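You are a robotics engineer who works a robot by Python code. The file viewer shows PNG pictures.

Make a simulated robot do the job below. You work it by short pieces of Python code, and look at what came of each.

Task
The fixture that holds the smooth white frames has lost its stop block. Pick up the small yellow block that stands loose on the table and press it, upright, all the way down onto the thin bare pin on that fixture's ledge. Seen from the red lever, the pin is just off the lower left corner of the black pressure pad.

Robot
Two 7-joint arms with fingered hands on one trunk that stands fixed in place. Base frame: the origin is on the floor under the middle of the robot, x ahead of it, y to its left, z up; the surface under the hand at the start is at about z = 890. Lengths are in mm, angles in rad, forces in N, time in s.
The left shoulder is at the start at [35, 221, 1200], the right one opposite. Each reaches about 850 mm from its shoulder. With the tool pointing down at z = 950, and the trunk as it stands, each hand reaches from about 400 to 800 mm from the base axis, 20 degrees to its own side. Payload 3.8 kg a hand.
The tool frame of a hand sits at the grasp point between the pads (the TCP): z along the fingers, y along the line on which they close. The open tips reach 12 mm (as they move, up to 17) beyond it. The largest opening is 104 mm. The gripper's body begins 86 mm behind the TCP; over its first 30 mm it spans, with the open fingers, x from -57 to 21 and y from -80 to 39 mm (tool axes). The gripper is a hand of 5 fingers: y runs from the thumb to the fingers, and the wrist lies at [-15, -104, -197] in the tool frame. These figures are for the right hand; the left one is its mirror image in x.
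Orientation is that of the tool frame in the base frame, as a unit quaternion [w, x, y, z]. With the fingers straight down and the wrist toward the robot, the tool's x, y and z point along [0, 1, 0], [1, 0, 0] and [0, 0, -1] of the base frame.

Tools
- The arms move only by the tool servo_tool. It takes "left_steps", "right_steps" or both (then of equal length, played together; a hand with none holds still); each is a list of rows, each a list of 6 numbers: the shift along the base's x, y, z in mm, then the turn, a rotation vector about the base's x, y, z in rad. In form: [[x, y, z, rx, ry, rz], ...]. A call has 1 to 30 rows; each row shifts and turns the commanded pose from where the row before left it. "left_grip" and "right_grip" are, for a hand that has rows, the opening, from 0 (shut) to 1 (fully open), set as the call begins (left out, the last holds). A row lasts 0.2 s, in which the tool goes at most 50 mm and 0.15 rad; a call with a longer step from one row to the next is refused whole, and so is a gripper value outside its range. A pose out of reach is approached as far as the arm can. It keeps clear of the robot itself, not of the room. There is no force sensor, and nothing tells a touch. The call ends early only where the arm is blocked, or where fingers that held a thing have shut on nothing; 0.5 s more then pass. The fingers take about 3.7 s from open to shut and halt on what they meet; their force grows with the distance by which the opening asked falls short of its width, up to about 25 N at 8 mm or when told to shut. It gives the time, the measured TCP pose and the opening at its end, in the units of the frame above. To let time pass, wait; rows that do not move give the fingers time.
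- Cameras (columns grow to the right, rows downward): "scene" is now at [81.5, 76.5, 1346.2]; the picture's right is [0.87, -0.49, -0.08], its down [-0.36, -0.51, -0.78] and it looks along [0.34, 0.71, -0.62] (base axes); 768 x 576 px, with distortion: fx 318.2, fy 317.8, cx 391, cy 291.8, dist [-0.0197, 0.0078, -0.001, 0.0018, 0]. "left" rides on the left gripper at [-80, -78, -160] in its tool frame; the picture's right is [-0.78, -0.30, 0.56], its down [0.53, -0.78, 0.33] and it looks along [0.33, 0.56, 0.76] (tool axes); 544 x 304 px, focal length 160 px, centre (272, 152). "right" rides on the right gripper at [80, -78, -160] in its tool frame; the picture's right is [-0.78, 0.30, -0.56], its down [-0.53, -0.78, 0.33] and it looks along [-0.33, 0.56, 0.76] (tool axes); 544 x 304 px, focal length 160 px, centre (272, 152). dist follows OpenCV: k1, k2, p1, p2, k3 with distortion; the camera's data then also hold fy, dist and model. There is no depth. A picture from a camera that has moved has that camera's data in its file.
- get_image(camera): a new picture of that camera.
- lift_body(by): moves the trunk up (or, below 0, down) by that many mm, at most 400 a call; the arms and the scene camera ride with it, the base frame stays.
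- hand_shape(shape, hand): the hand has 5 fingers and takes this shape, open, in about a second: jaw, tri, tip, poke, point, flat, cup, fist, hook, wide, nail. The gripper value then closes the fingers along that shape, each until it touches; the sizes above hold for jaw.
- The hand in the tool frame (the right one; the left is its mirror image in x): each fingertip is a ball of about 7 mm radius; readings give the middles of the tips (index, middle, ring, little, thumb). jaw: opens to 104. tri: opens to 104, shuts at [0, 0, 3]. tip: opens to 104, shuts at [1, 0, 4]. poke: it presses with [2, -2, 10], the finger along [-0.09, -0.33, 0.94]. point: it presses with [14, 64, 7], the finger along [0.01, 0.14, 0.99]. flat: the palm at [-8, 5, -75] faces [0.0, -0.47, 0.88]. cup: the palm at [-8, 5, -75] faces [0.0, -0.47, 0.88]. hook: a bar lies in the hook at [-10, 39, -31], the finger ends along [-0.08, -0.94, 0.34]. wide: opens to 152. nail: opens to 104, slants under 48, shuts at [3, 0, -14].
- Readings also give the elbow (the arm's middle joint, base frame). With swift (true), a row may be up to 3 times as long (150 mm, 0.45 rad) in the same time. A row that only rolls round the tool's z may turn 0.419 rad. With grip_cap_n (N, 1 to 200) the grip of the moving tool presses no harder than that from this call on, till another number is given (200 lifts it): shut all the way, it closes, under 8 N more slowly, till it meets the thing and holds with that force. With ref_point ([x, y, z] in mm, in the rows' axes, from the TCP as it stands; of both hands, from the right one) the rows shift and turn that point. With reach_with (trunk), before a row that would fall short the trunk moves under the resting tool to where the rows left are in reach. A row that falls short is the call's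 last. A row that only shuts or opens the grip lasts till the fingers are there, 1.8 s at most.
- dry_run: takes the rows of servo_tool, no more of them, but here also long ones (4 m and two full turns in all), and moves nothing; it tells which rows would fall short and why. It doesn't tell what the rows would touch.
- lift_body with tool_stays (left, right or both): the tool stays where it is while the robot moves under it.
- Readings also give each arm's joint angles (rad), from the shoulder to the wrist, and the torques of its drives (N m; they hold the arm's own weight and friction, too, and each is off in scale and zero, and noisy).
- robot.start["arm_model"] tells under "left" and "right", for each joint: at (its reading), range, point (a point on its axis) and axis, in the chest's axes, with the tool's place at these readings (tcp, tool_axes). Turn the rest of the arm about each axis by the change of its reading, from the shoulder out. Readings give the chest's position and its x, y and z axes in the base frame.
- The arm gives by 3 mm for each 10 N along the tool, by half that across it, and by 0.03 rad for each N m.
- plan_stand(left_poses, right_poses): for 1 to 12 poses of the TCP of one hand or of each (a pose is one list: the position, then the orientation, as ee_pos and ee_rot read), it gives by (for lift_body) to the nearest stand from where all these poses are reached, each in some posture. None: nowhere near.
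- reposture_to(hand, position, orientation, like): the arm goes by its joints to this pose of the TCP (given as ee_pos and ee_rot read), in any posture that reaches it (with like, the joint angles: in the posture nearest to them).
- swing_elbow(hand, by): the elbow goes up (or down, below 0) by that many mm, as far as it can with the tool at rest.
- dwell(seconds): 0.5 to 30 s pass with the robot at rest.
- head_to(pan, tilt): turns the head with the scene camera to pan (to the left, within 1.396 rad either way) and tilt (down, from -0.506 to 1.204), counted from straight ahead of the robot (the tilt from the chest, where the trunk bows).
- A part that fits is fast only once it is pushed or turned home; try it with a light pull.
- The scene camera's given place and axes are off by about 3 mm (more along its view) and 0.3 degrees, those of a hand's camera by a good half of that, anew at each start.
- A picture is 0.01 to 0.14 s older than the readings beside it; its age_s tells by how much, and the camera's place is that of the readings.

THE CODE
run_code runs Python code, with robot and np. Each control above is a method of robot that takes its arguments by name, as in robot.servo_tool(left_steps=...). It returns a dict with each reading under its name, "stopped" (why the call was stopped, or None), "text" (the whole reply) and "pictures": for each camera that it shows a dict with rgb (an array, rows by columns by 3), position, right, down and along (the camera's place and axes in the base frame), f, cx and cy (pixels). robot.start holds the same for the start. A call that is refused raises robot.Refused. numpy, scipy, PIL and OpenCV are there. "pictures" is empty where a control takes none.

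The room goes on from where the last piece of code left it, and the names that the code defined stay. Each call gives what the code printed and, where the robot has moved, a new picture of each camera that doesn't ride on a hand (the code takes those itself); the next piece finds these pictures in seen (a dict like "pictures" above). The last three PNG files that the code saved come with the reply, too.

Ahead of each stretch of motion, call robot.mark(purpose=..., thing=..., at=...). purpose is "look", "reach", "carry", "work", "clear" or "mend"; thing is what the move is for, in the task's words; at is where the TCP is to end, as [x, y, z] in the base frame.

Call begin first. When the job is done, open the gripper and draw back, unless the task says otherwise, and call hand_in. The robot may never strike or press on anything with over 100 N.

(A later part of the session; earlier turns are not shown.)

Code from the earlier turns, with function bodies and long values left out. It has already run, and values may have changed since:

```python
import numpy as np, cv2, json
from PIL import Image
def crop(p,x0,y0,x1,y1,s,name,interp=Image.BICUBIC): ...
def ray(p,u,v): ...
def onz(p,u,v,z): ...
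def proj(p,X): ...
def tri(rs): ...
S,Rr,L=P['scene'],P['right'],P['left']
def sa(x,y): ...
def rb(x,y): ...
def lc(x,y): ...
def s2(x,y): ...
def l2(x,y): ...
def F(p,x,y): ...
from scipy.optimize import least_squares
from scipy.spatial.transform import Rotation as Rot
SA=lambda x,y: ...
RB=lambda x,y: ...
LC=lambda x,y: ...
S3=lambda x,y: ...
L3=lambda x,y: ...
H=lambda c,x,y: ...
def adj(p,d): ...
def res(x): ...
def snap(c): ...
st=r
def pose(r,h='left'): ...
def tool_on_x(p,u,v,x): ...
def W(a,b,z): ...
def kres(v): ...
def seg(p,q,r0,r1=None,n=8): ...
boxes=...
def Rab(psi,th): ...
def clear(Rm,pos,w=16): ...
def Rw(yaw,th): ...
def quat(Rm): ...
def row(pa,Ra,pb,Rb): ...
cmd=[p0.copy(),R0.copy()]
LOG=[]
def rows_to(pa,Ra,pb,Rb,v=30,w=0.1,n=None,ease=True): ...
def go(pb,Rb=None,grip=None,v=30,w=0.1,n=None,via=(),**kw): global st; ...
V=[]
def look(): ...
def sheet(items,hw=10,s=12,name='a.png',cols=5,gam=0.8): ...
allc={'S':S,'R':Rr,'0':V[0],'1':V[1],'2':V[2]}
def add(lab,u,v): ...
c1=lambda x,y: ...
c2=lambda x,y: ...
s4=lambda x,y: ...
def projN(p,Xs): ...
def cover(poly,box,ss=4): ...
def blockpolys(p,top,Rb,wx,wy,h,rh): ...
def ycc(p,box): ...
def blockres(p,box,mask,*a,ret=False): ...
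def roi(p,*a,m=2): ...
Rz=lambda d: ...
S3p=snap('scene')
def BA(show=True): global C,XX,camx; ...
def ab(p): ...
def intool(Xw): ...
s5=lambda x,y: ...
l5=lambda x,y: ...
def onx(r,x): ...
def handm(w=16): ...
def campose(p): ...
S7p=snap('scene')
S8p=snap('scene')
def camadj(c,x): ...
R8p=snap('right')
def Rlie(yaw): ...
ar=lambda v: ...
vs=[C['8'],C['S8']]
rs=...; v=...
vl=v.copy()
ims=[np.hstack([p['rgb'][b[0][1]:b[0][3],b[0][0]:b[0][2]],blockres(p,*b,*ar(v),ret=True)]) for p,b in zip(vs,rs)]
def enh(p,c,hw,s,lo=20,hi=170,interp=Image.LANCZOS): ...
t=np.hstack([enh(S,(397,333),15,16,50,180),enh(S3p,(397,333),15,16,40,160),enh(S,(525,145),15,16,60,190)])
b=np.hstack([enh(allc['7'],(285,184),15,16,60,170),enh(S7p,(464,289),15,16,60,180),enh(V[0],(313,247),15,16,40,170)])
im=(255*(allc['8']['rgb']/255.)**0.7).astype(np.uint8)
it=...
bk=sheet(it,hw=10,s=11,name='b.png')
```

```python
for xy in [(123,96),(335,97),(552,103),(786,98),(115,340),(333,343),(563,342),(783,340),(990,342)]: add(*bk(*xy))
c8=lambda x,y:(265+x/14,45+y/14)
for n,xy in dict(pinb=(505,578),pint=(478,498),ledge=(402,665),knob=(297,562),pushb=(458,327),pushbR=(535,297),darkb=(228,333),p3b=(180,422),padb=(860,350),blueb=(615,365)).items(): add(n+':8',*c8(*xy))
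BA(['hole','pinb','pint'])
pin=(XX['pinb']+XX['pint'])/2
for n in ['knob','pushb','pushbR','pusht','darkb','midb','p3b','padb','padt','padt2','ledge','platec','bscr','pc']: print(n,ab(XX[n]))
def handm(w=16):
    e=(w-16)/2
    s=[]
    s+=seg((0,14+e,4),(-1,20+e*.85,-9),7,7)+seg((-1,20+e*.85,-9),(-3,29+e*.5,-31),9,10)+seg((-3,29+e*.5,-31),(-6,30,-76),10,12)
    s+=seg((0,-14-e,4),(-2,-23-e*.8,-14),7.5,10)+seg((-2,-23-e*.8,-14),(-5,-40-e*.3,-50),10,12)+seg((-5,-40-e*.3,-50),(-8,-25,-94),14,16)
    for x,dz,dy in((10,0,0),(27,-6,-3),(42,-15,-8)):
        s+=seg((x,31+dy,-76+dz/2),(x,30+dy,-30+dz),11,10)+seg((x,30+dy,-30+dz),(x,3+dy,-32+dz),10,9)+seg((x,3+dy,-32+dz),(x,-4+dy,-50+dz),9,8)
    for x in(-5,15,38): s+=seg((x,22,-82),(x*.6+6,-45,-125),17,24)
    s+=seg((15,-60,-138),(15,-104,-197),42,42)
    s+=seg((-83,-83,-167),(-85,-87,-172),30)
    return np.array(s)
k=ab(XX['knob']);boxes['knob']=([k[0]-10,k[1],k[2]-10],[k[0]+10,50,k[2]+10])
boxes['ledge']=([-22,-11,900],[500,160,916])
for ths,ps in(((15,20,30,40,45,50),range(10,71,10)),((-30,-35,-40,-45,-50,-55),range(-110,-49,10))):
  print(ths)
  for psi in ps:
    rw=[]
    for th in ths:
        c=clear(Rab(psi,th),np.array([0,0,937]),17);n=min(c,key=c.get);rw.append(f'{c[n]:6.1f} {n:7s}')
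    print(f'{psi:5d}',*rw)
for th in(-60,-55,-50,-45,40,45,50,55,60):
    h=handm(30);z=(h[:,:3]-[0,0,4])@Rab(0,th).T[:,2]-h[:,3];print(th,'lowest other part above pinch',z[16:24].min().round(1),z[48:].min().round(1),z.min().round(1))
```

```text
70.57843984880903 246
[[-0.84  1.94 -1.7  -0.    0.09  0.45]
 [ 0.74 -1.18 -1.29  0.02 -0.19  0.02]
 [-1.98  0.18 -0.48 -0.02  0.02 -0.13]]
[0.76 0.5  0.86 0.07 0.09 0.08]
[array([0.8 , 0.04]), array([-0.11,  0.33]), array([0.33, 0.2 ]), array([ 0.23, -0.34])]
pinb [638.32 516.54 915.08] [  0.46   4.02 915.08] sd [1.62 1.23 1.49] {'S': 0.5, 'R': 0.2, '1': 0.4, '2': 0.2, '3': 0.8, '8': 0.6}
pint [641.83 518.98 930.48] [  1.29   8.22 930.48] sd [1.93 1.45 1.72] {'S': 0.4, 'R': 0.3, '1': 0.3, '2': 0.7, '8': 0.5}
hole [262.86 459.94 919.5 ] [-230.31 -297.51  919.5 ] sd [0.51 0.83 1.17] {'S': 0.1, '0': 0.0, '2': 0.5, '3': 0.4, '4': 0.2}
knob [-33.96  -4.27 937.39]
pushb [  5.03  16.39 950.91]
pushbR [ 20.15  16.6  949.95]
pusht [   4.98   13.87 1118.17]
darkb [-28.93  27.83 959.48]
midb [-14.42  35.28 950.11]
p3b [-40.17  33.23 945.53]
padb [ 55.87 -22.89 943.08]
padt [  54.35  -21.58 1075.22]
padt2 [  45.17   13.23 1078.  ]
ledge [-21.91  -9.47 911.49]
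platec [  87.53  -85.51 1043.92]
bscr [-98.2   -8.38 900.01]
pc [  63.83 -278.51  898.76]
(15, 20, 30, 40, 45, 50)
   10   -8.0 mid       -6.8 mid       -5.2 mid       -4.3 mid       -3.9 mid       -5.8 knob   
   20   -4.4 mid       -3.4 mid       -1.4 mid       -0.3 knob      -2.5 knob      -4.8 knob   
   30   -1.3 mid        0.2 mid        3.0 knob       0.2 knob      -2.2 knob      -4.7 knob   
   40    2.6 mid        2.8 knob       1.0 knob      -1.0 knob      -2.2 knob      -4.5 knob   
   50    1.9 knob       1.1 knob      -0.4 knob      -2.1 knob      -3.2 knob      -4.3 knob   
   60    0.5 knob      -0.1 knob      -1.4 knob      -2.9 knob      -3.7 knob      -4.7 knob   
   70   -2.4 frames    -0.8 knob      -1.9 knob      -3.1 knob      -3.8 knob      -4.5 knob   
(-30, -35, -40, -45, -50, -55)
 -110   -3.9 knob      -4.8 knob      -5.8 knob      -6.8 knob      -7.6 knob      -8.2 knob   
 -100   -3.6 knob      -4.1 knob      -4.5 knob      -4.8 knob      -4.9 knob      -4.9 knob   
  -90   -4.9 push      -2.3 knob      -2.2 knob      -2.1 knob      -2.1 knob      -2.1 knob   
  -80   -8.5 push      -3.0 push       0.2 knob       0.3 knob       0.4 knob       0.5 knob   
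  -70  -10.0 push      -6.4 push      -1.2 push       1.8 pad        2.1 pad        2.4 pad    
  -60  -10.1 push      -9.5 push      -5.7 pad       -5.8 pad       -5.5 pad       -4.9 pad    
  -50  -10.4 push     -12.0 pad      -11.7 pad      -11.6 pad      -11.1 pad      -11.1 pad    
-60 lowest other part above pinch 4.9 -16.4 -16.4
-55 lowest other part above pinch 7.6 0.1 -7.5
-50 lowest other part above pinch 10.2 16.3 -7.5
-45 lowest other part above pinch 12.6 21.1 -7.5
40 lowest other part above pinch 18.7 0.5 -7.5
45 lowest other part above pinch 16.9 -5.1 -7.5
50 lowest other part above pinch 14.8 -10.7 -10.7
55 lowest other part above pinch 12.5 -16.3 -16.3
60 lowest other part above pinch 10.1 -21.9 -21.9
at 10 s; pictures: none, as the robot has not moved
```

```python
vs=[C['8'],C['S8'],C['R8']];v=vl.copy()
for it in range(3):
    rs=[roi(p,*ar(v)) for p in vs]
    s=least_squares(lambda v:np.concatenate([blockres(p,*b,*ar(v)) for p,b in zip(vs,rs)]),v);v=s.x
print(v);vl=v.copy()
Rp=Rw(90+vl[3],43)
wp=[tuple(cmd),(vl[:3]+[-35,0,50],Rp),(vl[:3],Rp),(vl[:3]+[0,0,50],Rp),(vl[:3]+[0,0,70],Rw(0,-47)),(np.array([600,480,970.]),Rw(-29,-47)),(np.array([639,517,940.]),Rw(-29,-47))]
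print(robot.dry_run(left_steps=[row(*wp[i],*wp[i+1]) for i in range(len(wp)-1)])['text'])
wp=wp[:4]+[(np.array([400,480,950.]),Rw(20,-47)),(np.array([400,480,912.]),Rw(20,-47)),(np.array([400,480,912.]),Rw(20,18))]
print(robot.dry_run(left_steps=[row(*wp[i],*wp[i+1]) for i in range(len(wp)-1)])['text'])
robot.mark(purpose="mend",thing="small yellow block",at=[float(x) for x in vl[:3]])
go(vl[:3]+[-40,-4,45],Rp,grip=0.42)
p=look();allc['9']=p;C['9']=camadj('9',camx)
u,v=proj(C['9'],vl[:3]).astype(int);crop(p,u-25,v-25,u+25,v+25,16,'b.png',Image.LANCZOS);crop(p,0,0,544,304,2.5,'a.png')
```

```text
[496.16 452.79 895.66  -2.13  14.53  16.75  30.15   3.47]
every row is in reach
left fingertips at the last pose, as now bent (base frame): [[647.0, 515.0, 936.0], [621.0, 492.0, 978.0], [621.0, 499.0, 995.0], [622.0, 502.0, 1008.0], [634.0, 521.0, 938.0]]
every row is in reach
left fingertips at the last pose, as now bent (base frame): [[408.0, 480.0, 907.0], [388.0, 499.0, 955.0], [379.0, 514.0, 956.0], [374.0, 527.0, 959.0], [394.0, 476.0, 909.0]]
stopped stopped in row 6 (left hand): the arm was blocked; the commanded pose is now the measured one t 12.6 pos [404.8 438.2 980.6] err [-51.36 -10.59  39.94] roterr deg [  6.99  14.57 -27.34] w 44.4
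 tips [0.3, 28.9, 4.6] [0.0, -30.7, 3.1] q [-0.258, 0.595, 0.595, 2.374, 0.426, -1.471, 1.178] tau [3.24, 8.29, 5.04, 4.08, -0.53, 0.97, 0.09] elbow [-17.8, 397.5, 971.2] chest [-4.7, -0.2, 1202.8]
at 13 s; pictures: scene, b.png, a.png
```

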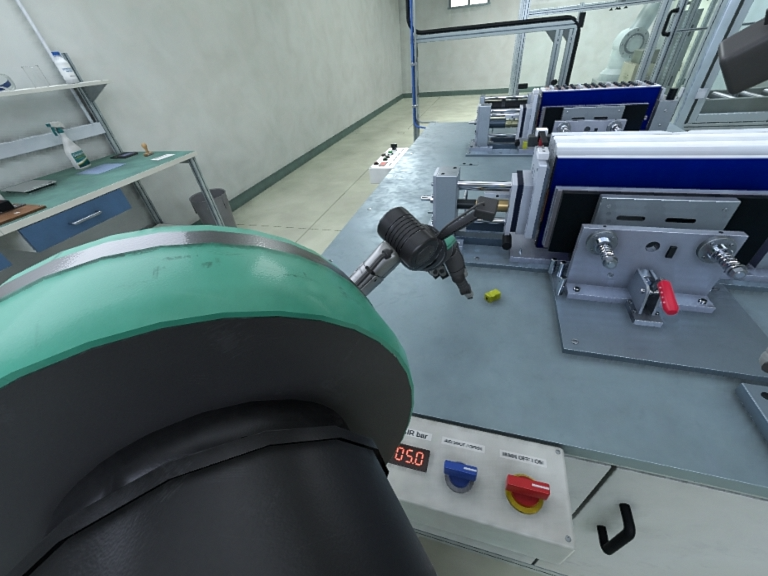

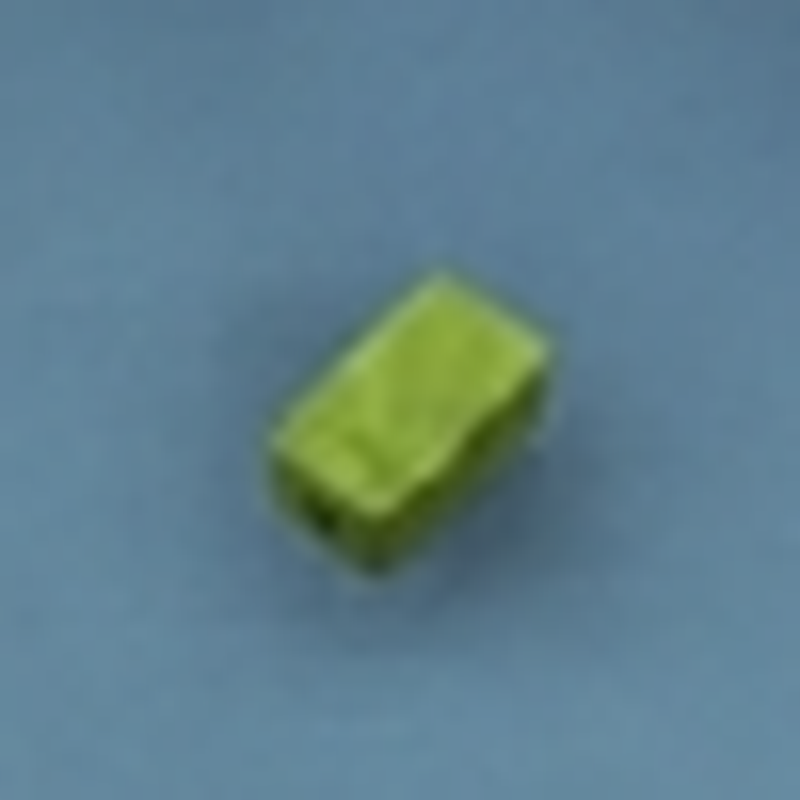

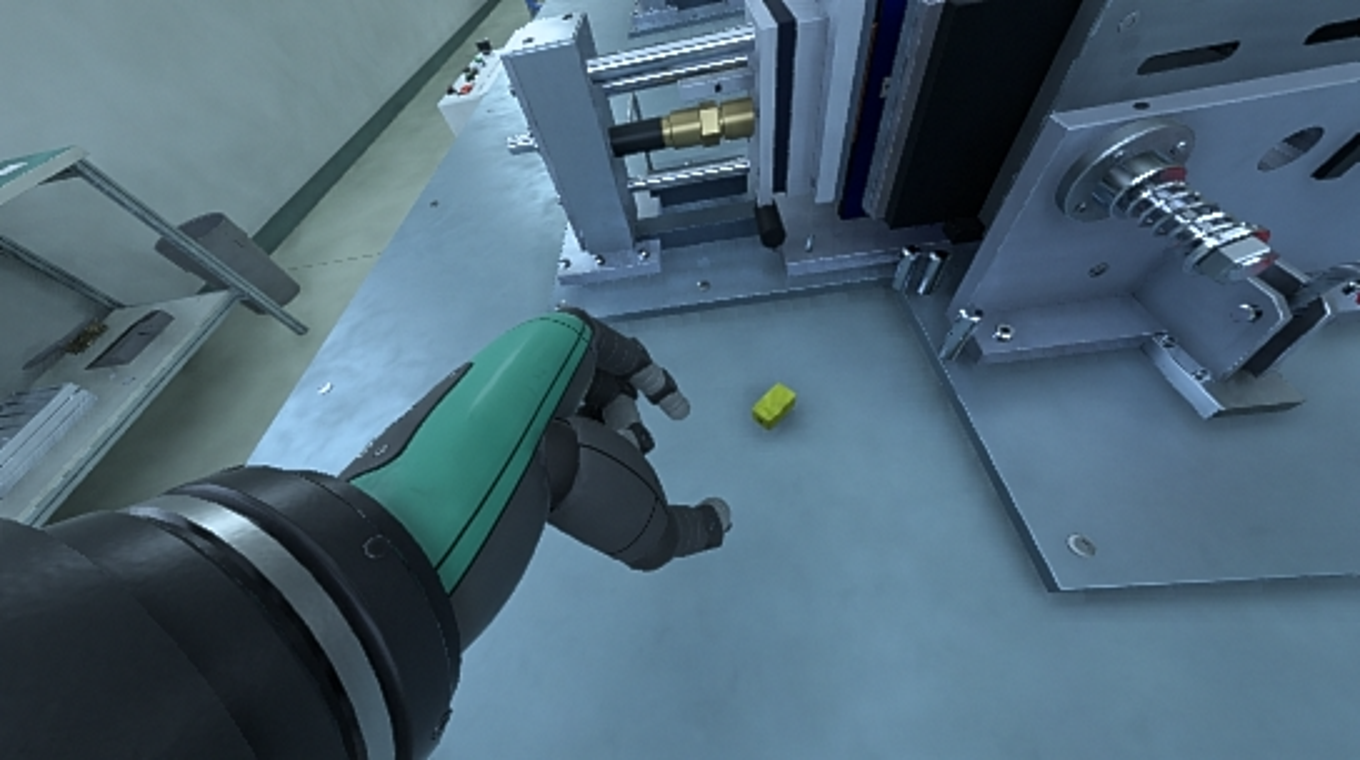

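```python
print(st['text'])
cmd[0],cmd[1]=pose(st)
for s_ in LOG: print(ab(np.array(s_['left_elbow'])))
for k,pts in(('0',[(465,185),(455,230),(440,268),(435,300),(383,303),(490,303),(502,165)]),('2',[(495,285),(345,303),(385,295),(530,250)])):
    print(k,[ab(onz(C[k],u,v,887))[:2].round() for u,v in pts])
print('table left edge',[ab(onz(C['9'],u/2.5,v/2.5,889))[:2].round() for u,v in[(250,462),(450,135),(540,5)]])
print('other box',[ab(onz(C['S'],u,v,887))[:2].round() for u,v in[(370,168),(390,168),(408,148),(389,148)]])
crop(S8p,355,130,425,195,14,'a.png');crop(V[0],360,140,544,304,5,'b.png');crop(allc['8'],130,25,175,85,14,'c.png')
```

```text
time_s: 12.6
left_ee_pos: [404.8, 438.2, 980.6]
left_ee_rot: [0.233, 0.257, 0.937, -0.039]
left_grip_width: 44.4
left_shape: tip
left_fingertips: [[0.3, 28.9, 4.6], [7.0, -2.9, -46.9], [24.1, -6.8, -56.5], [36.3, -8.3, -61.1], [0.0, -30.7, 3.1]]
left_joint angles: [-0.258, 0.595, 0.595, 2.374, 0.426, -1.471, 1.178]
left_joint torques: [3.24, 8.29, 5.04, 4.08, -0.53, 0.97, 0.09]
left_elbow: [-17.8, 397.5, 971.2]
right_ee_pos: [422.8, 80.1, 1153.1]
right_ee_rot: [0.001, 0.707, 0.707, 0.0]
right_grip_width: 103.8
right_shape: jaw
right_fingertips: [[6.2, 57.3, 2.9], [-11.1, 58.9, 4.6], [-27.7, 59.0, -0.3], [-43.3, 56.7, -18.7], [0.1, -59.0, 2.0]]
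right_joint angles: [1.932, 0.225, -1.374, 1.813, -1.902, 1.756, -1.62]
right_joint torques: [13.12, 0.97, 7.72, -0.72, -0.72, -0.27, -0.05]
right_elbow: [314.6, -258.2, 1282.8]
left joints allow a turn about the tool's z of: [4.189, -0.698]
trunk travel left (down, up): [-274.0, 182.0]
chest position: [-4.7, -0.2, 1202.8]
chest axes: [[0.9961, 0.0001, -0.0886], [-0.0001, 1.0, -0.0001], [0.0886, 0.0001, 0.9961]]
head pan, tilt: [1.061, 0.628]
stopped in row 6 (left hand): the arm was blocked; the commanded pose is now the measured one
[-435.28 -570.15  998.1 ]
[-413.24 -648.26  974.6 ]
[-402.73 -670.08  965.  ]
[-401.18 -666.36  963.1 ]
[-399.05 -666.26  963.3 ]
[-397.02 -667.07  964.  ]
[-391.72 -529.89  978.6 ]
[-389.7  -543.51  971.2 ]
0 [array([ -10., -526.]), array([ -92., -521.]), array([-162., -510.]), array([-212., -510.]), array([-261., -446.]), array([-180., -564.]), array([  37., -564.])]
2 [array([-149., -514.]), array([-273., -442.]), array([-233., -462.]), array([ -98., -517.])]
table left edge [array([-510., -138.]), array([-522.,  506.]), array([-498., 1409.])]
other box [array([-620.,  716.]), array([-524.,  717.]), array([-514., 1043.]), array([-620., 1047.])]
at 13 s; pictures: a.png, b.png, c.png
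```

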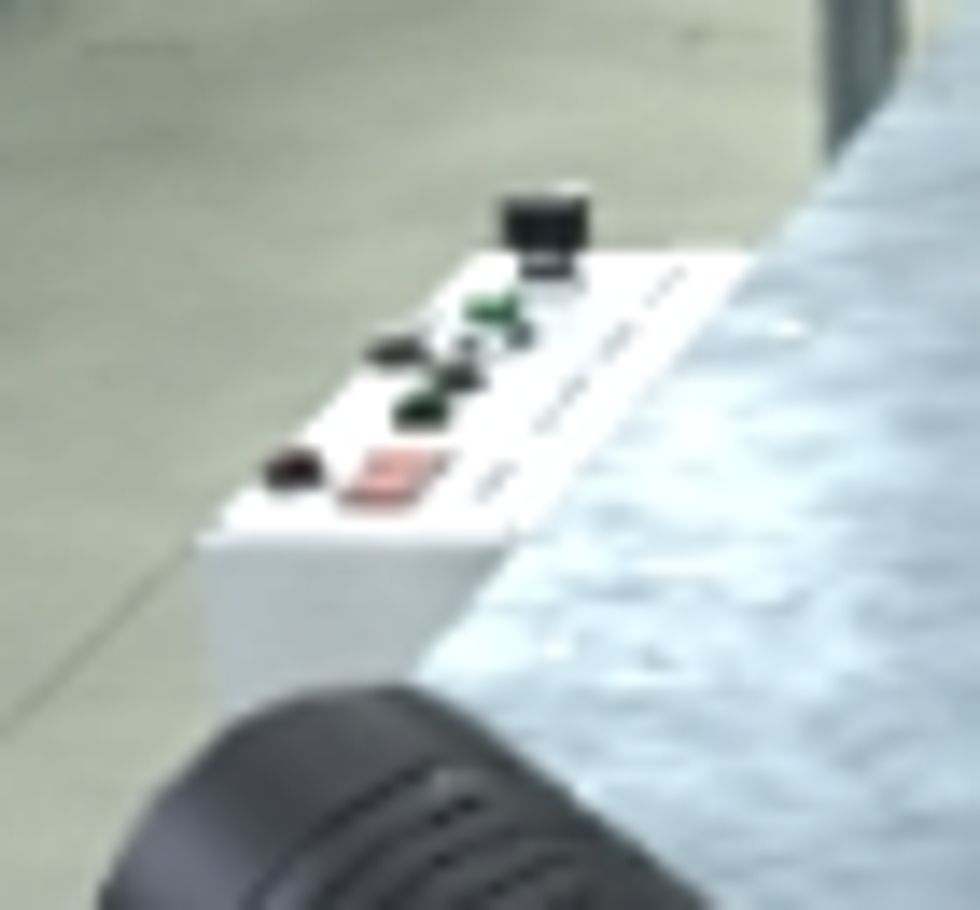

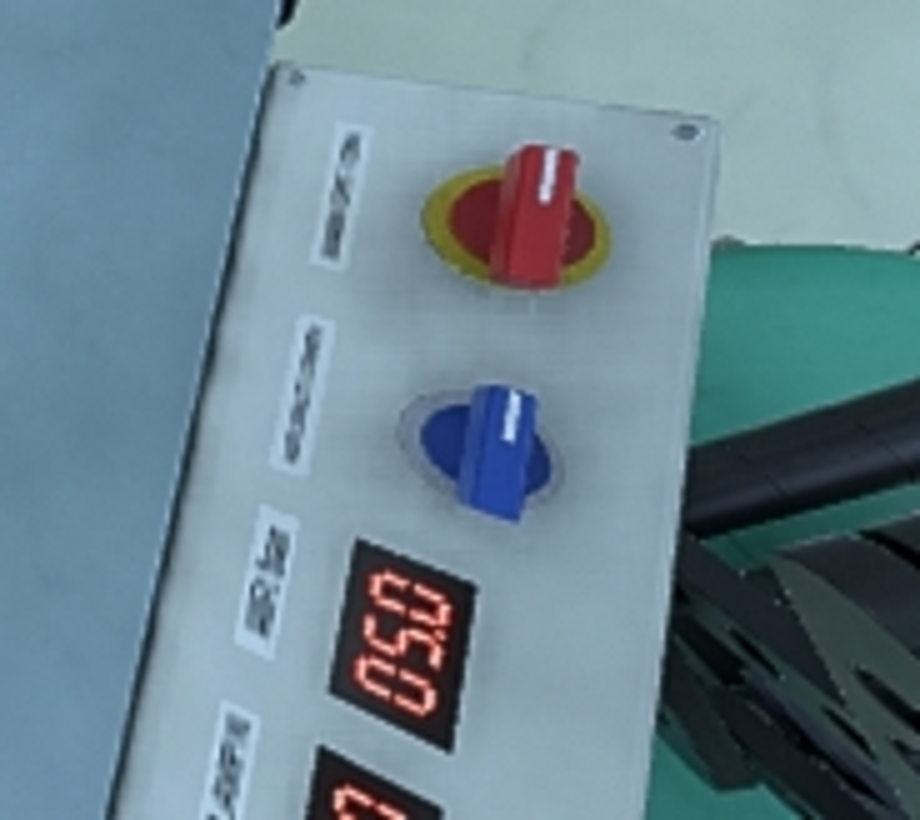

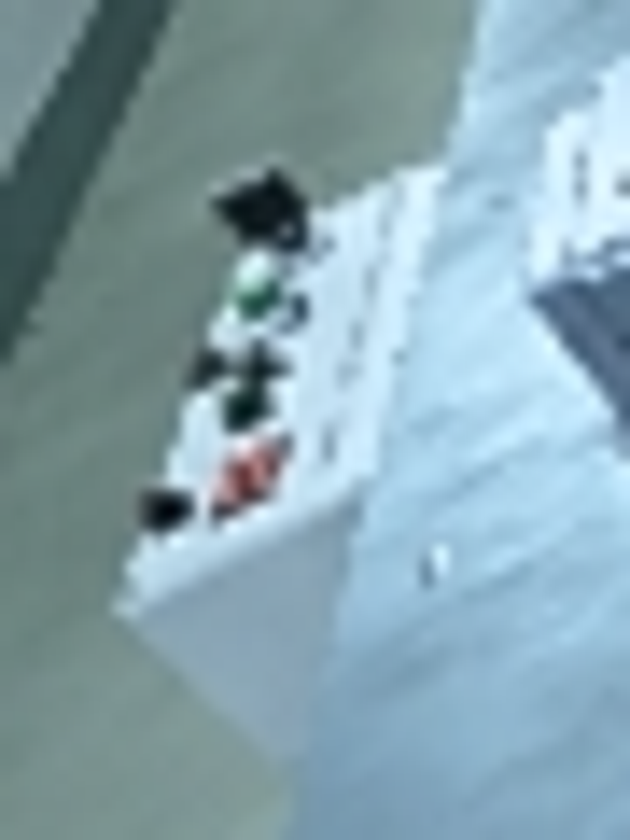

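```python
AM=robot.start['arm_model']['left']
def fk(q,s_):
    Rc=np.array(s_['chest axes']).T;pc=np.array(s_['chest position'])
    Rt=np.eye(3);t=np.zeros(3);pts=[]
    for i in range(7):
        pt=np.array(AM['point'][i]);ax=np.array(AM['axis'][i]);pts.append(pc+Rc@(Rt@pt+t))
        Ri=Rot.from_rotvec(ax/np.linalg.norm(ax)*(q[i]-AM['at'][i])).as_matrix()
        t=t+Rt@(pt-Ri@pt);Rt=Rt@Ri
    return np.array(pts),pc+Rc@(Rt@np.array(AM['tcp'])+t),Rc@Rt@np.array(AM['tool_axes']).T
for s_ in LOG:
    pts,tp,tr=fk(s_['left_joint angles'],s_);print(pts[3]-s_['left_elbow'],tp-s_['left_ee_pos'])
def ik(q,pt,Rt,s_):
    q=np.array(q,float)
    for _ in range(8):
        def e(q): _,a_,b_=fk(q,s_);return np.r_[(a_-pt)/300,Rot.from_matrix(b_@Rt.T).as_rotvec()]
        e0=e(q);J=np.array([(e(q+np.eye(7)[i]*1e-5)-e0)/1e-5 for i in range(7)]).T;q=q-np.linalg.pinv(J)@e0
    return q
q=LOG[-2]['left_joint angles'];pa,Ra=pose(LOG[-2]);d=np.array(row(pa,Ra,vl[:3]+[-40,-4,45],Rp))
for f in np.arange(.1,1.01,.1):
    q=ik(q,pa+f*d[:3],Rot.from_rotvec(f*d[3:]).as_matrix()@Ra,st);pts,_,_=fk(q,st);print(round(f,1),q,'elbow',ab(pts[3]),'wrist',pts[5])
print(np.linalg.norm(pts[3]-pts[1]),np.linalg.norm(pts[5]-pts[3]))
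```

```text
[ 0.15 -2.6   0.52] [ 0.45  0.42 -0.14]
[-0.12  1.51 -1.87] [-0.01  0.19  0.85]
[-0.18  0.66  1.58] [ 0.51 -0.22  1.82]
[ 1.71 -0.65  0.05] [-0.31 -0.5   2.94]
[-1.2  -0.89 -0.  ] [-1.69 -0.17  0.87]
[-2.68  0.66 -0.47] [-0.72 -0.52 -1.27]
[-0.89  1.37  1.76] [ 0.37 -0.09  0.56]
[-3.26  0.71  1.38] [ 1.23 -0.16 -0.15]
0.1 [-0.22  0.61  0.68  2.37  0.6  -1.58  0.94] elbow [-389.14 -535.64  974.13] wrist [ 253.1   407.62 1169.54]
0.2 [-0.21  0.58  0.64  2.37  0.52 -1.55  1.01] elbow [-384.15 -541.58  968.2 ] wrist [ 255.95  402.28 1158.85]
0.3 [-0.21  0.55  0.6   2.37  0.44 -1.52  1.08] elbow [-378.37 -547.16  962.31] wrist [ 259.53  396.54 1148.12]
0.4 [-0.2   0.52  0.56  2.36  0.35 -1.49  1.16] elbow [-371.7  -552.38  956.43] wrist [ 263.88  390.44 1137.38]
0.5 [-0.19  0.48  0.52  2.35  0.27 -1.46  1.23] elbow [-364.04 -557.26  950.54] wrist [ 269.01  384.05 1126.66]
0.6 [-0.17  0.45  0.48  2.34  0.18 -1.44  1.31] elbow [-355.33 -561.81  944.68] wrist [ 274.94  377.43 1115.99]
0.7 [-0.15  0.42  0.44  2.32  0.09 -1.42  1.38] elbow [-345.57 -566.07  938.92] wrist [ 281.68  370.63 1105.42]
0.8 [-0.13  0.38  0.4   2.3   0.   -1.4   1.46] elbow [-334.78 -570.03  933.37] wrist [ 289.25  363.73 1094.99]
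0.9 [-0.11  0.34  0.37  2.27 -0.09 -1.38  1.53] elbow [-323.02 -573.68  928.16] wrist [ 297.64  356.77 1084.71]
1.0 [-0.08  0.31  0.33  2.24 -0.18 -1.37  1.61] elbow [-310.42 -576.97  923.42] wrist [ 306.84  349.82 1074.62]
293.4748149234696 329.3174922041168
at 13 s; pictures: none, as the robot has not moved
```

```python
robot.mark(purpose="mend",thing="small yellow block",at=[float(x) for x in cmd[0]])
st=robot.lift_body(by=115,tool_stays="left");print(st['text']);LOG.append(st)
cmd[0],cmd[1]=pose(st)
Rr2=snap('right');crop(Rr2,0,0,544,304,2.5,'a.png')
def elbows(wp,q=None):
    q=st['left_joint angles'] if q is None else q
    for i in range(len(wp)-1):
        pa,Ra=wp[i];d=np.array(row(*wp[i],*wp[i+1]));zs=[]
        for f in np.arange(.1,1.01,.1):
            q=ik(q,pa+f*d[:3],Rot.from_rotvec(f*d[3:]).as_matrix()@Ra,st);pts,_,_=fk(q,st);zs.append(pts[3][2])
        print(i,q,'elbow',ab(pts[3]).round(),'min z',round(min(zs)),'wrist',ab(pts[5]).round())
wp=[tuple(cmd),(vl[:3]+[-35,0,50],Rp),(vl[:3],Rp),(vl[:3]+[0,0,50],Rp),(vl[:3]+[0,0,70],Rw(0,-47)),(np.array([600,480,970.]),Rw(-29,-47)),(np.array([639,517,940.]),Rw(-29,-47))]
print(robot.dry_run(left_steps=[row(*wp[i],*wp[i+1]) for i in range(len(wp)-1)])['text']);elbows(wp)
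```

```text
time_s: 14.9
left_ee_pos: [405.7, 439.8, 979.8]
left_ee_rot: [0.233, 0.256, 0.937, -0.04]
left_grip_width: 44.1
left_shape: tip
left_fingertips: [[0.3, 28.9, 4.6], [7.0, -2.9, -46.9], [24.1, -6.8, -56.5], [36.3, -8.3, -61.1], [0.0, -30.7, 3.1]]
left_joint angles: [-0.382, 0.463, 0.398, 2.149, 0.206, -1.129, 1.183]
left_joint torques: [2.21, 7.02, 4.71, 5.72, -0.49, 0.93, 0.14]
left_elbow: [-61.1, 363.5, 1074.1]
right_ee_pos: [422.9, 79.5, 1267.6]
right_ee_rot: [0.0, 0.707, 0.707, -0.001]
right_grip_width: 103.8
right_shape: jaw
right_fingertips: [[6.2, 57.3, 2.9], [-11.1, 58.9, 4.6], [-27.7, 59.0, -0.3], [-43.3, 56.7, -18.7], [0.1, -59.0, 2.0]]
right_joint angles: [1.941, 0.236, -1.487, 1.754, -1.843, 1.634, -1.644]
right_joint torques: [12.79, 1.14, 7.76, -1.3, -0.89, -0.22, 0.01]
right_elbow: [281.9, -262.6, 1425.2]
trunk travel left (down, up): [-389.0, 67.0]
chest position: [-25.9, -0.9, 1320.6]
chest axes: [[0.9999, 0.0, -0.0131], [0.0, 1.0, -0.0001], [0.0131, 0.0001, 0.9999]]
head pan, tilt: [1.061, 0.628]
every row is in reach
left fingertips at the last pose, as now bent (base frame): [[667.0, 504.0, 938.0], [623.0, 492.0, 979.0], [622.0, 498.0, 997.0], [623.0, 502.0, 1009.0], [615.0, 533.0, 939.0]]
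0 [-0.14  0.13  0.31  1.92 -0.35 -1.    1.64] elbow [-289. -626. 1031.] min z 1031 wrist [-122. -346. 1080.]
1 [-0.03  0.12  0.28  1.66 -0.44 -0.87  1.72] elbow [-263. -606. 1031.] min z 1030 wrist [ -97. -322. 1030.]
2 [-0.02  0.14  0.28  1.8  -0.38 -1.    1.65] elbow [-266. -600. 1032.] min z 1031 wrist [ -97. -322. 1080.]
3 [ 0.2   0.8  -0.37  1.75 -0.13 -1.25  0.24] elbow [-337. -458. 1118.] min z 1037 wrist [ -40. -316. 1111.]
4 [ 0.45  0.91 -0.51  1.39  0.36 -0.64 -0.3 ] elbow [-322. -418. 1158.] min z 1122 wrist [ -69. -211. 1115.]
5 [ 0.65  0.79 -0.62  1.    0.52 -0.45 -0.52] elbow [-271. -405. 1160.] min z 1157 wrist [ -66. -158. 1085.]
at 15 s; pictures: scene, a.png
```

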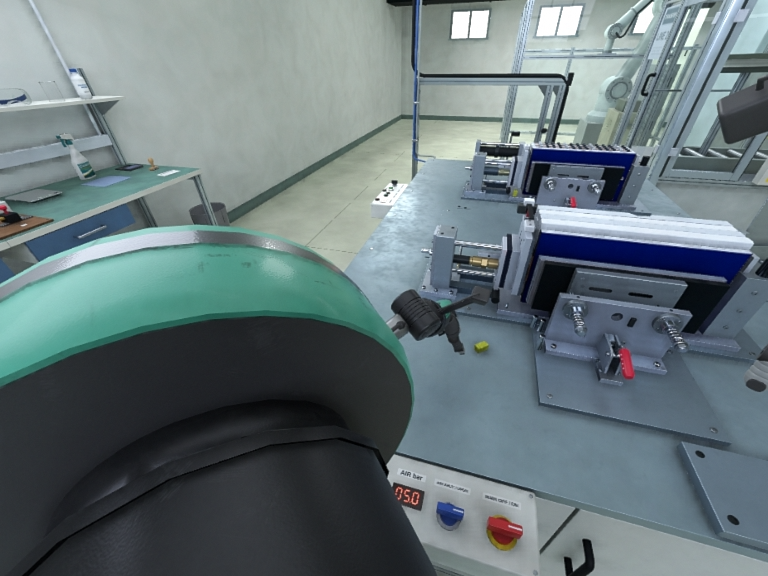

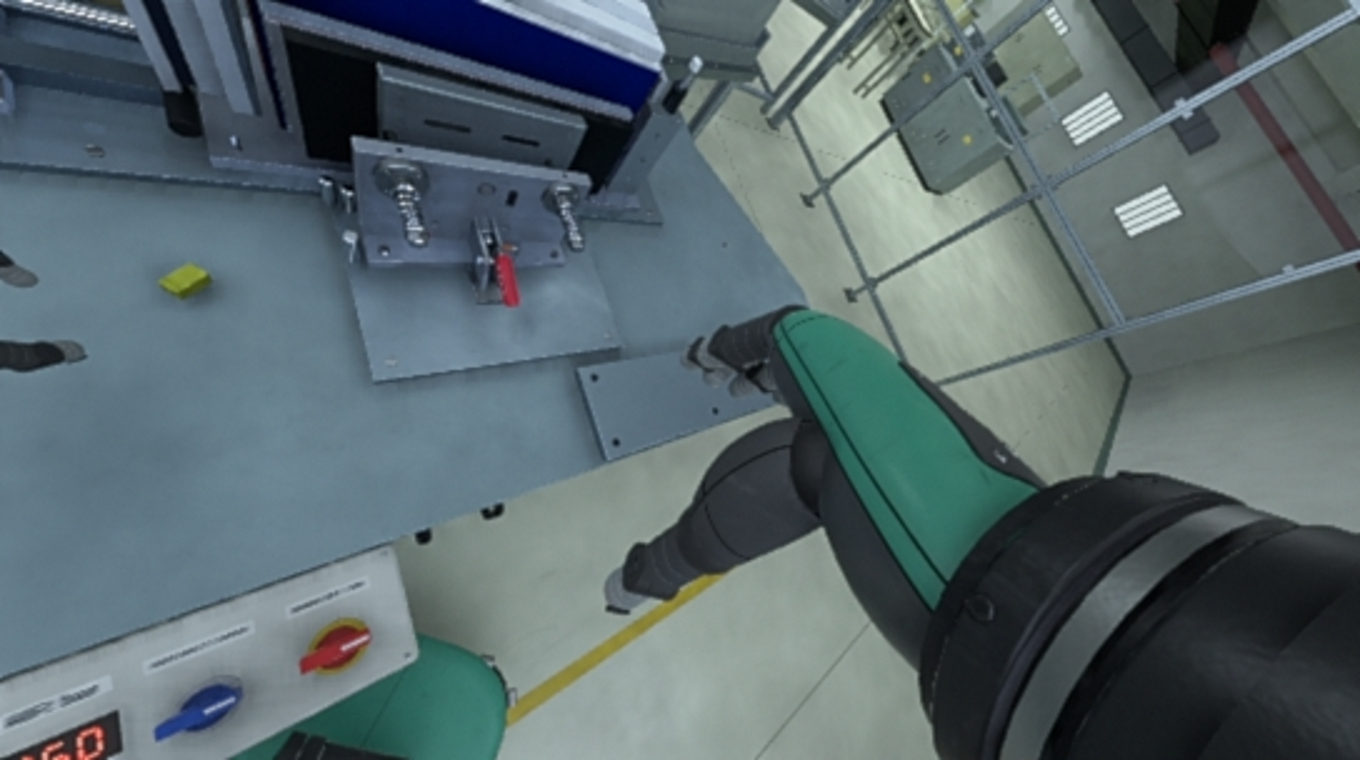

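```python
allc['R10']=Rr2;C['R10']=camadj('R10',camx);allc['S10']=seen['scene'];C['S10']=camadj('S10',camx)
def views(k,sc=True):
    p=look();allc[k]=p;C[k]=camadj(k,camx)
    if sc:
        for c,n in(('S','scene'),('R','right')): allc[c+k]=snap(n);C[c+k]=camadj(c+k,camx)
    pp,Rm=campose(p);print('cam-derived pos',pp,'err',pp-cmd[0],'pinch',pp+Rm@[0,0,3.5])
    return p
def zoom(k,Xw,hw=25,s=16,name=None,gam=0.85):
    u,v=np.round(proj(C[k],Xw)).astype(int);im=(255*(allc[k]['rgb']/255.)**gam).astype(np.uint8)
    print(k,'origin',u-hw,v-hw,'scale',s)
    return crop(im,u-hw,v-hw,u+hw,v+hw,s,name)
robot.mark(purpose="mend",thing="small yellow block",at=[float(x) for x in vl[:3]])
go(vl[:3]+[-22,-2,32],Rp,grip=0.42)
p=views('11');zoom('11',vl[:3],name='b.png');crop(p,0,0,544,304,2.5,'a.png');zoom('R11',vl[:3],50,9,'c.png')
```

```text
stopped None t 16.7 pos [475.1 450.1 928. ] err [ 0.94 -0.69  0.34] roterr deg [ 0.22 -0.18  0.01] w 44.1
 tips [0.3, 28.9, 4.6] [0.0, -30.7, 3.1] q [-0.126, 0.213, 0.23, 1.834, -0.377, -0.99, 1.77] tau [5.06, 6.1, 2.63, 7.08, -0.62, 0.68, 0.08] elbow [2.0, 287.6, 1034.8] chest [-26.5, 0.6, 1320.3]
cam-derived pos [474.47 450.52 927.75] err [ 0.31 -0.27  0.09] pinch [476.87 450.46 925.19]
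11 origin 263 162 scale 16
R11 origin 24 62 scale 9
at 17 s; pictures: scene, b.png, a.png, c.png
```

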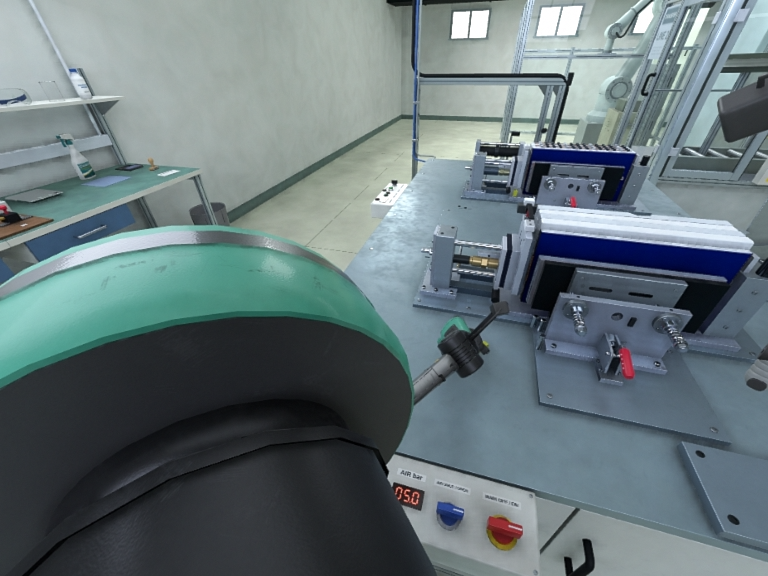

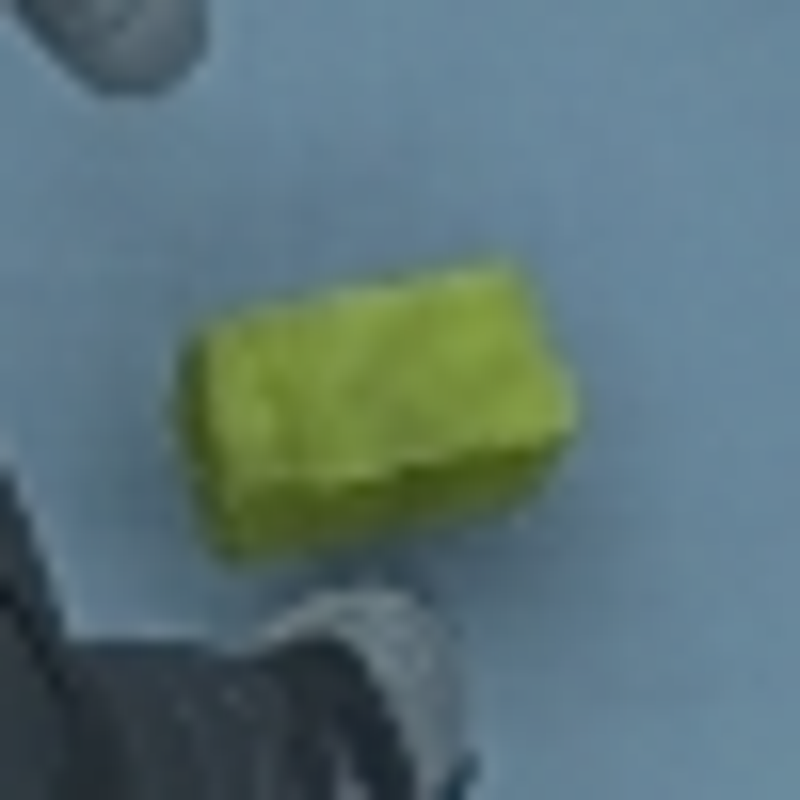

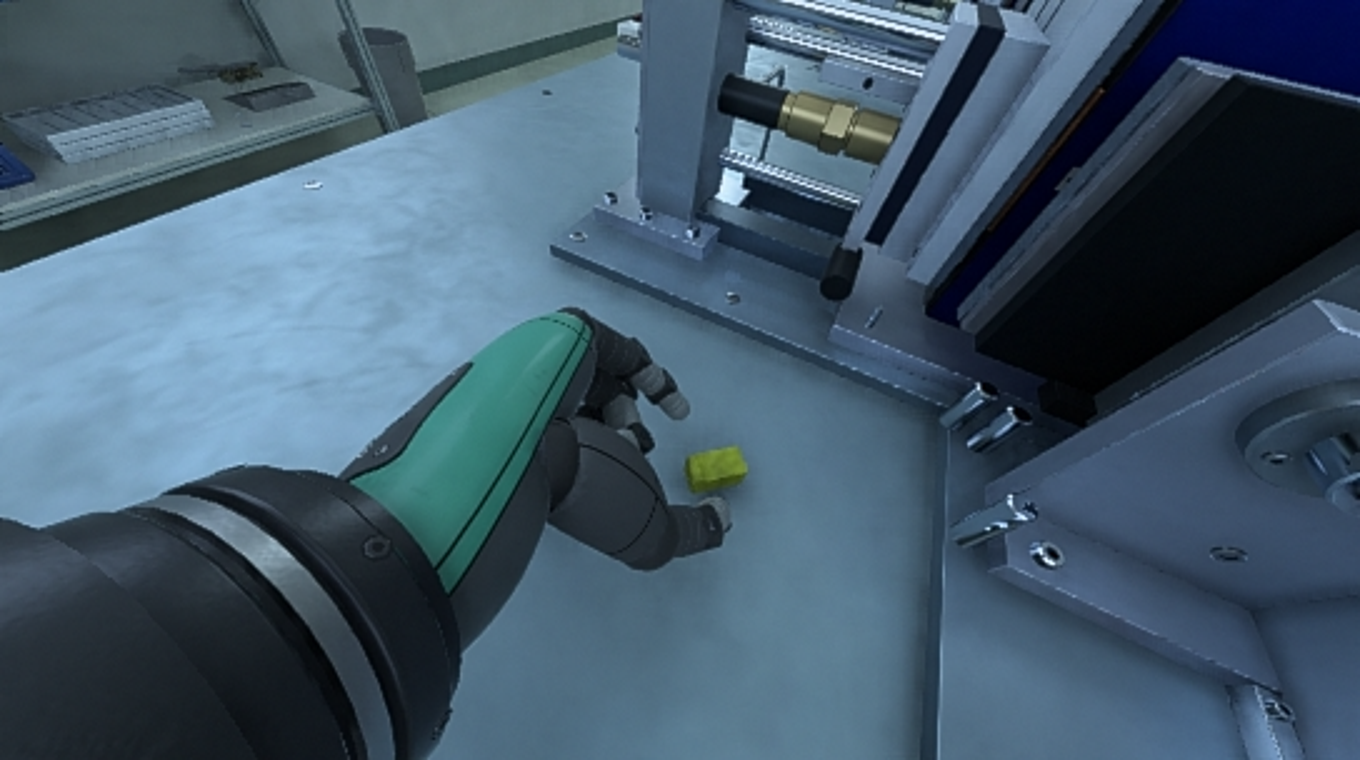

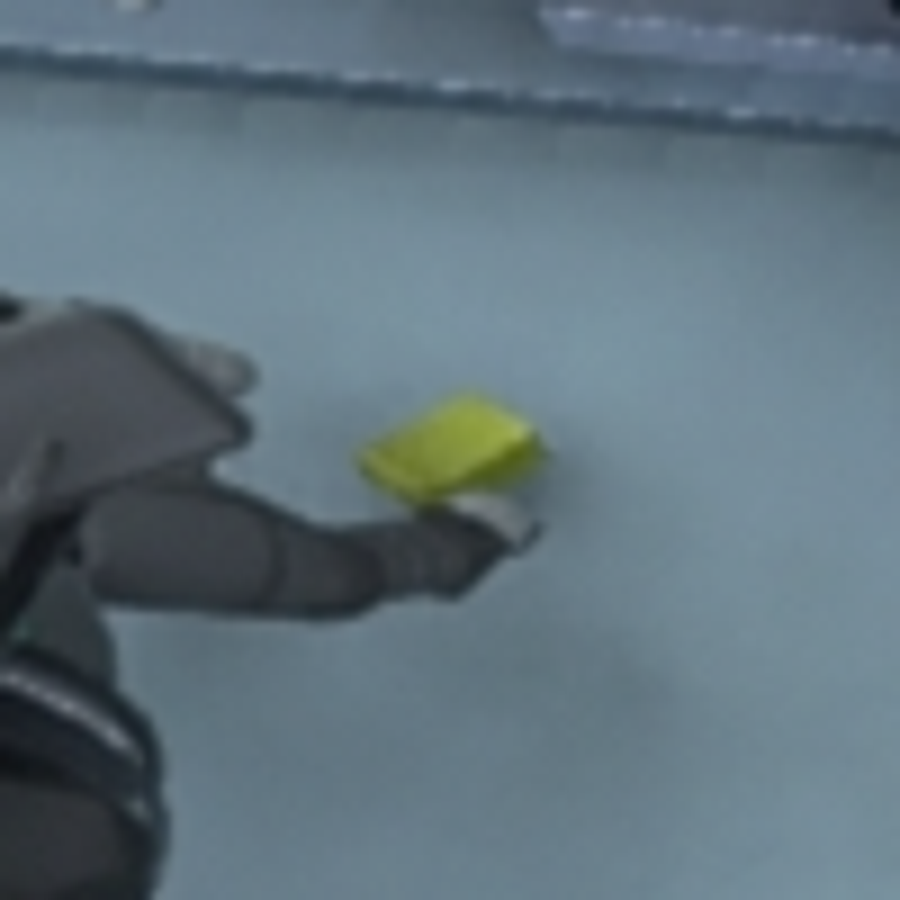

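```python
def fitblock(keys,v,arf,free=None,masks=None,iters=2):
    v=np.array(v,float);free=list(range(len(v))) if free is None else free
    vs=[C[k] for k in keys]
    for it in range(iters):
        rs=[roi(p,*arf(v)) for p in vs]
        if masks: rs=[(b,m&masks(k,b)) for k,(b,m) in zip(keys,rs)]
        def f(x):
            w=v.copy();w[free]=x;return np.concatenate([blockres(p,*b,*arf(w)) for p,b in zip(vs,rs)])
        s=least_squares(f,v[free]);v[free]=s.x
    return v,rs
arl=lambda v:(v[:3]+Rlie(v[3])[:,2]*v[6]/2,Rlie(v[3]),*v[4:])
ars=lambda v:(v[:3],Rz(v[3]),*v[4:])
v11,_=fitblock(['11'],[496,452.5,897,-2,16,16,30,2.8],arl,[0,1,3,4,5,6]);print(v11)
v9,_=fitblock(['9'],[496,452.5,897,-2,16,16,30,2.8],arl,[0,1,3]);print(v9)
def rect(k,top,Rb,face,n=10):
    # face: outward normal index in block axes; picture has the block's top upward, seen from outside
    nrm=np.array(face,float);rt=np.cross([0,0,1],nrm)
    us=np.arange(-11,11,1/n);vs_=np.arange(-3,33,1/n);U,Wv=np.meshgrid(us,vs_)
    Pt=nrm*8+U[...,None]*rt-Wv[...,None]*np.array([0,0,1]);uv=projN(C[k],top+Pt.reshape(-1,3)@Rb.T).reshape(*U.shape,2)-.5
    g=cv2.remap(cv2.cvtColor(allc[k]['rgb'],cv2.COLOR_RGB2GRAY).astype(np.float32),uv[...,0].astype(np.float32),uv[...,1].astype(np.float32),cv2.INTER_CUBIC)
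    m=np.median(g[5*n:31*n,4*n:18*n]);return np.clip(128+(g/m-1)*500,0,255).astype(np.uint8)
Rfar=lambda yaw:Rz(yaw)@Rot.from_euler('y',90,degrees=True).as_matrix()
out=[]
for k,v in(('11',v11),('9',v9)):
    Rb=Rfar(v[3]);out.append(rect(k,v[:3]+Rb[:,2]*15,Rb,[-1,0,0]))
for k in '23':
    v,_=fitblock([k],[262.9,459.9,919.5,25.3,16,16,30,2.8],ars,[0,1,3]);print(v)
    out.append(rect(k,v[:3],Rz(v[3]),[-1,0,0]))
out.append(rect('3',v[:3],Rz(v[3]),[0,-1,0]));out.append(rect('S',XX['hole'],Rz(v[3]),[0,-1,0]))
Image.fromarray(np.hstack(out)).save('a.png')
zoom('11',XX['pinb'],35,14,'b.png',0.7);zoom('9',XX['pinb'],30,14,'c.png',0.7)
```

```text
[494.87 452.28 897.    -5.28  12.27  16.63  27.68   2.8 ]
[492.93 450.23 897.    -3.57  16.    16.    30.     2.8 ]
[263.1  460.55 919.5   26.76  16.    16.    30.     2.8 ]
[262.09 459.57 919.5   26.77  16.    16.    30.     2.8 ]
11 origin 313 96 scale 14
9 origin 294 70 scale 14
at 17 s; pictures: a.png, b.png, c.png
```

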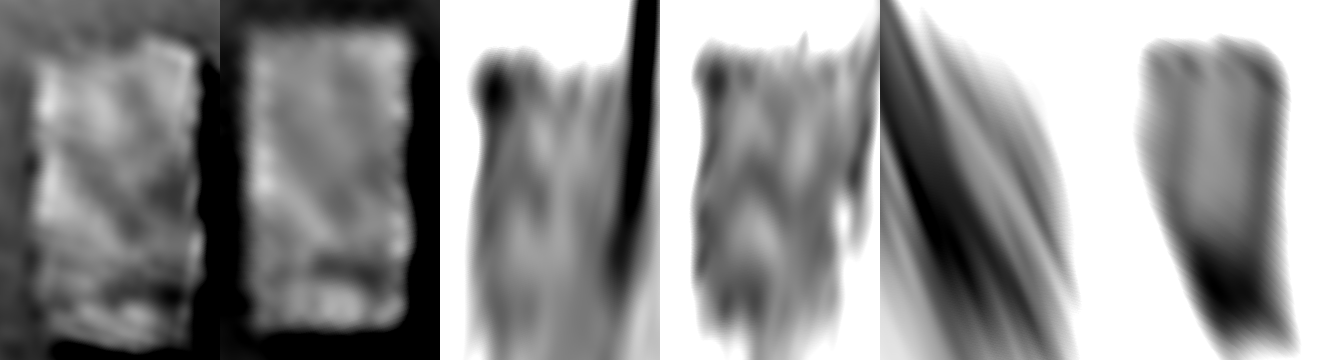

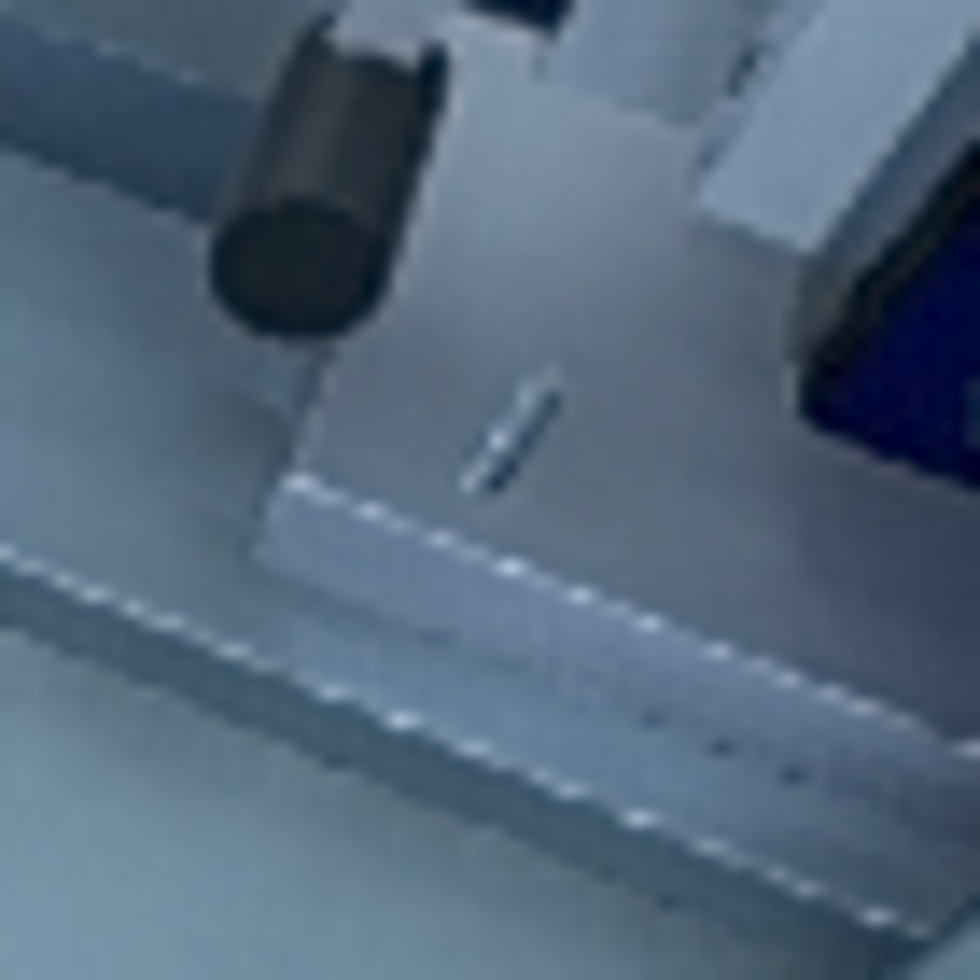

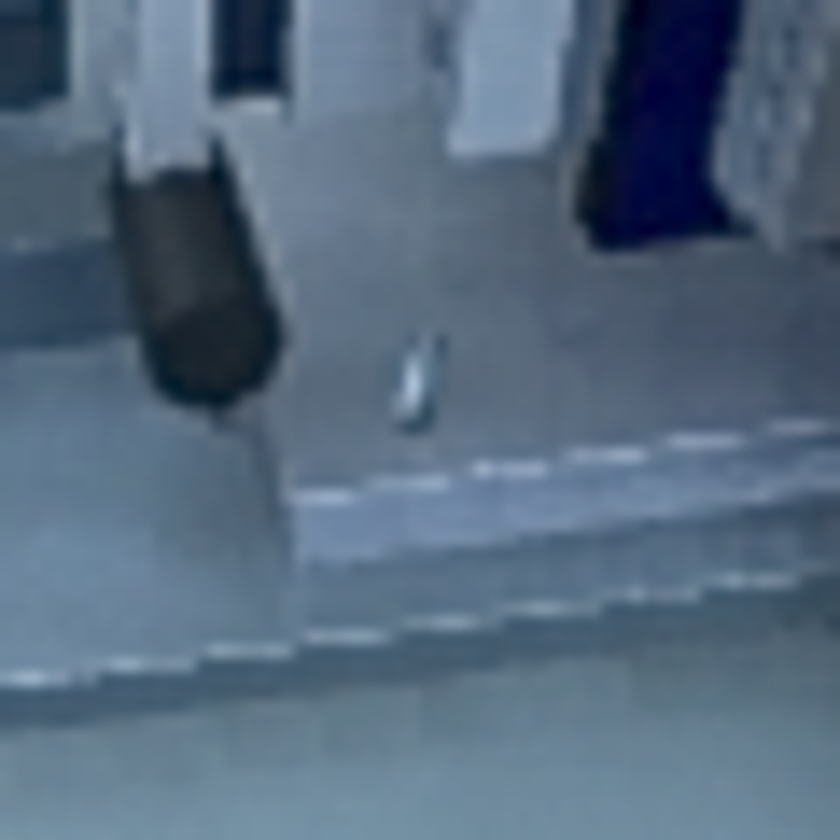

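```python
def zp(o,s): return lambda x,y:(o[0]+x/s,o[1]+y/s)
z11=zp((313,96),14);z9=zp((294,70),14)
for n,xy in dict(pinb=(478,487),pint=(546,380),ledge=(286,479),ledgeb=(250,556),knob=(298,268),pushb=(692,205),pushbR=(808,255),darkb=(462,10),blueb=(810,425)).items(): add(n+':11',*z11(*xy))
for n,xy in dict(pinb=(411,420),pint=(426,335),ledge=(287,500),ledgeb=(298,567),knob=(216,356),pushb=(448,160),pushbR=(548,152),darkb=(215,98),blueb=(597,250)).items(): add(n+':9',*z9(*xy))
XX['bscr2']=onz(C['11'],577/2.5,236/2.5,900);XX['ts1']=onz(C['11'],313/2.5,185/2.5,889);XX['ts2']=onz(C['11'],546/2.5,92/2.5,889)
it=[]
for n,ks in(('bscr',['9','11','R10','S10']),('screw',['9','11','R10','S10']),('ps',['9','R10','S10']),('bscr2',['2','3','11','S8','S10']),('ts1',['1','2','3','9','11']),('ts2',['1','8','9','11'])):
    it+=[(n+':'+k,allc[k],proj(C[k],XX[n])) for k in ks]
bk=sheet(it,hw=10,s=11)
```

```text
at 17 s; pictures: a.png
```

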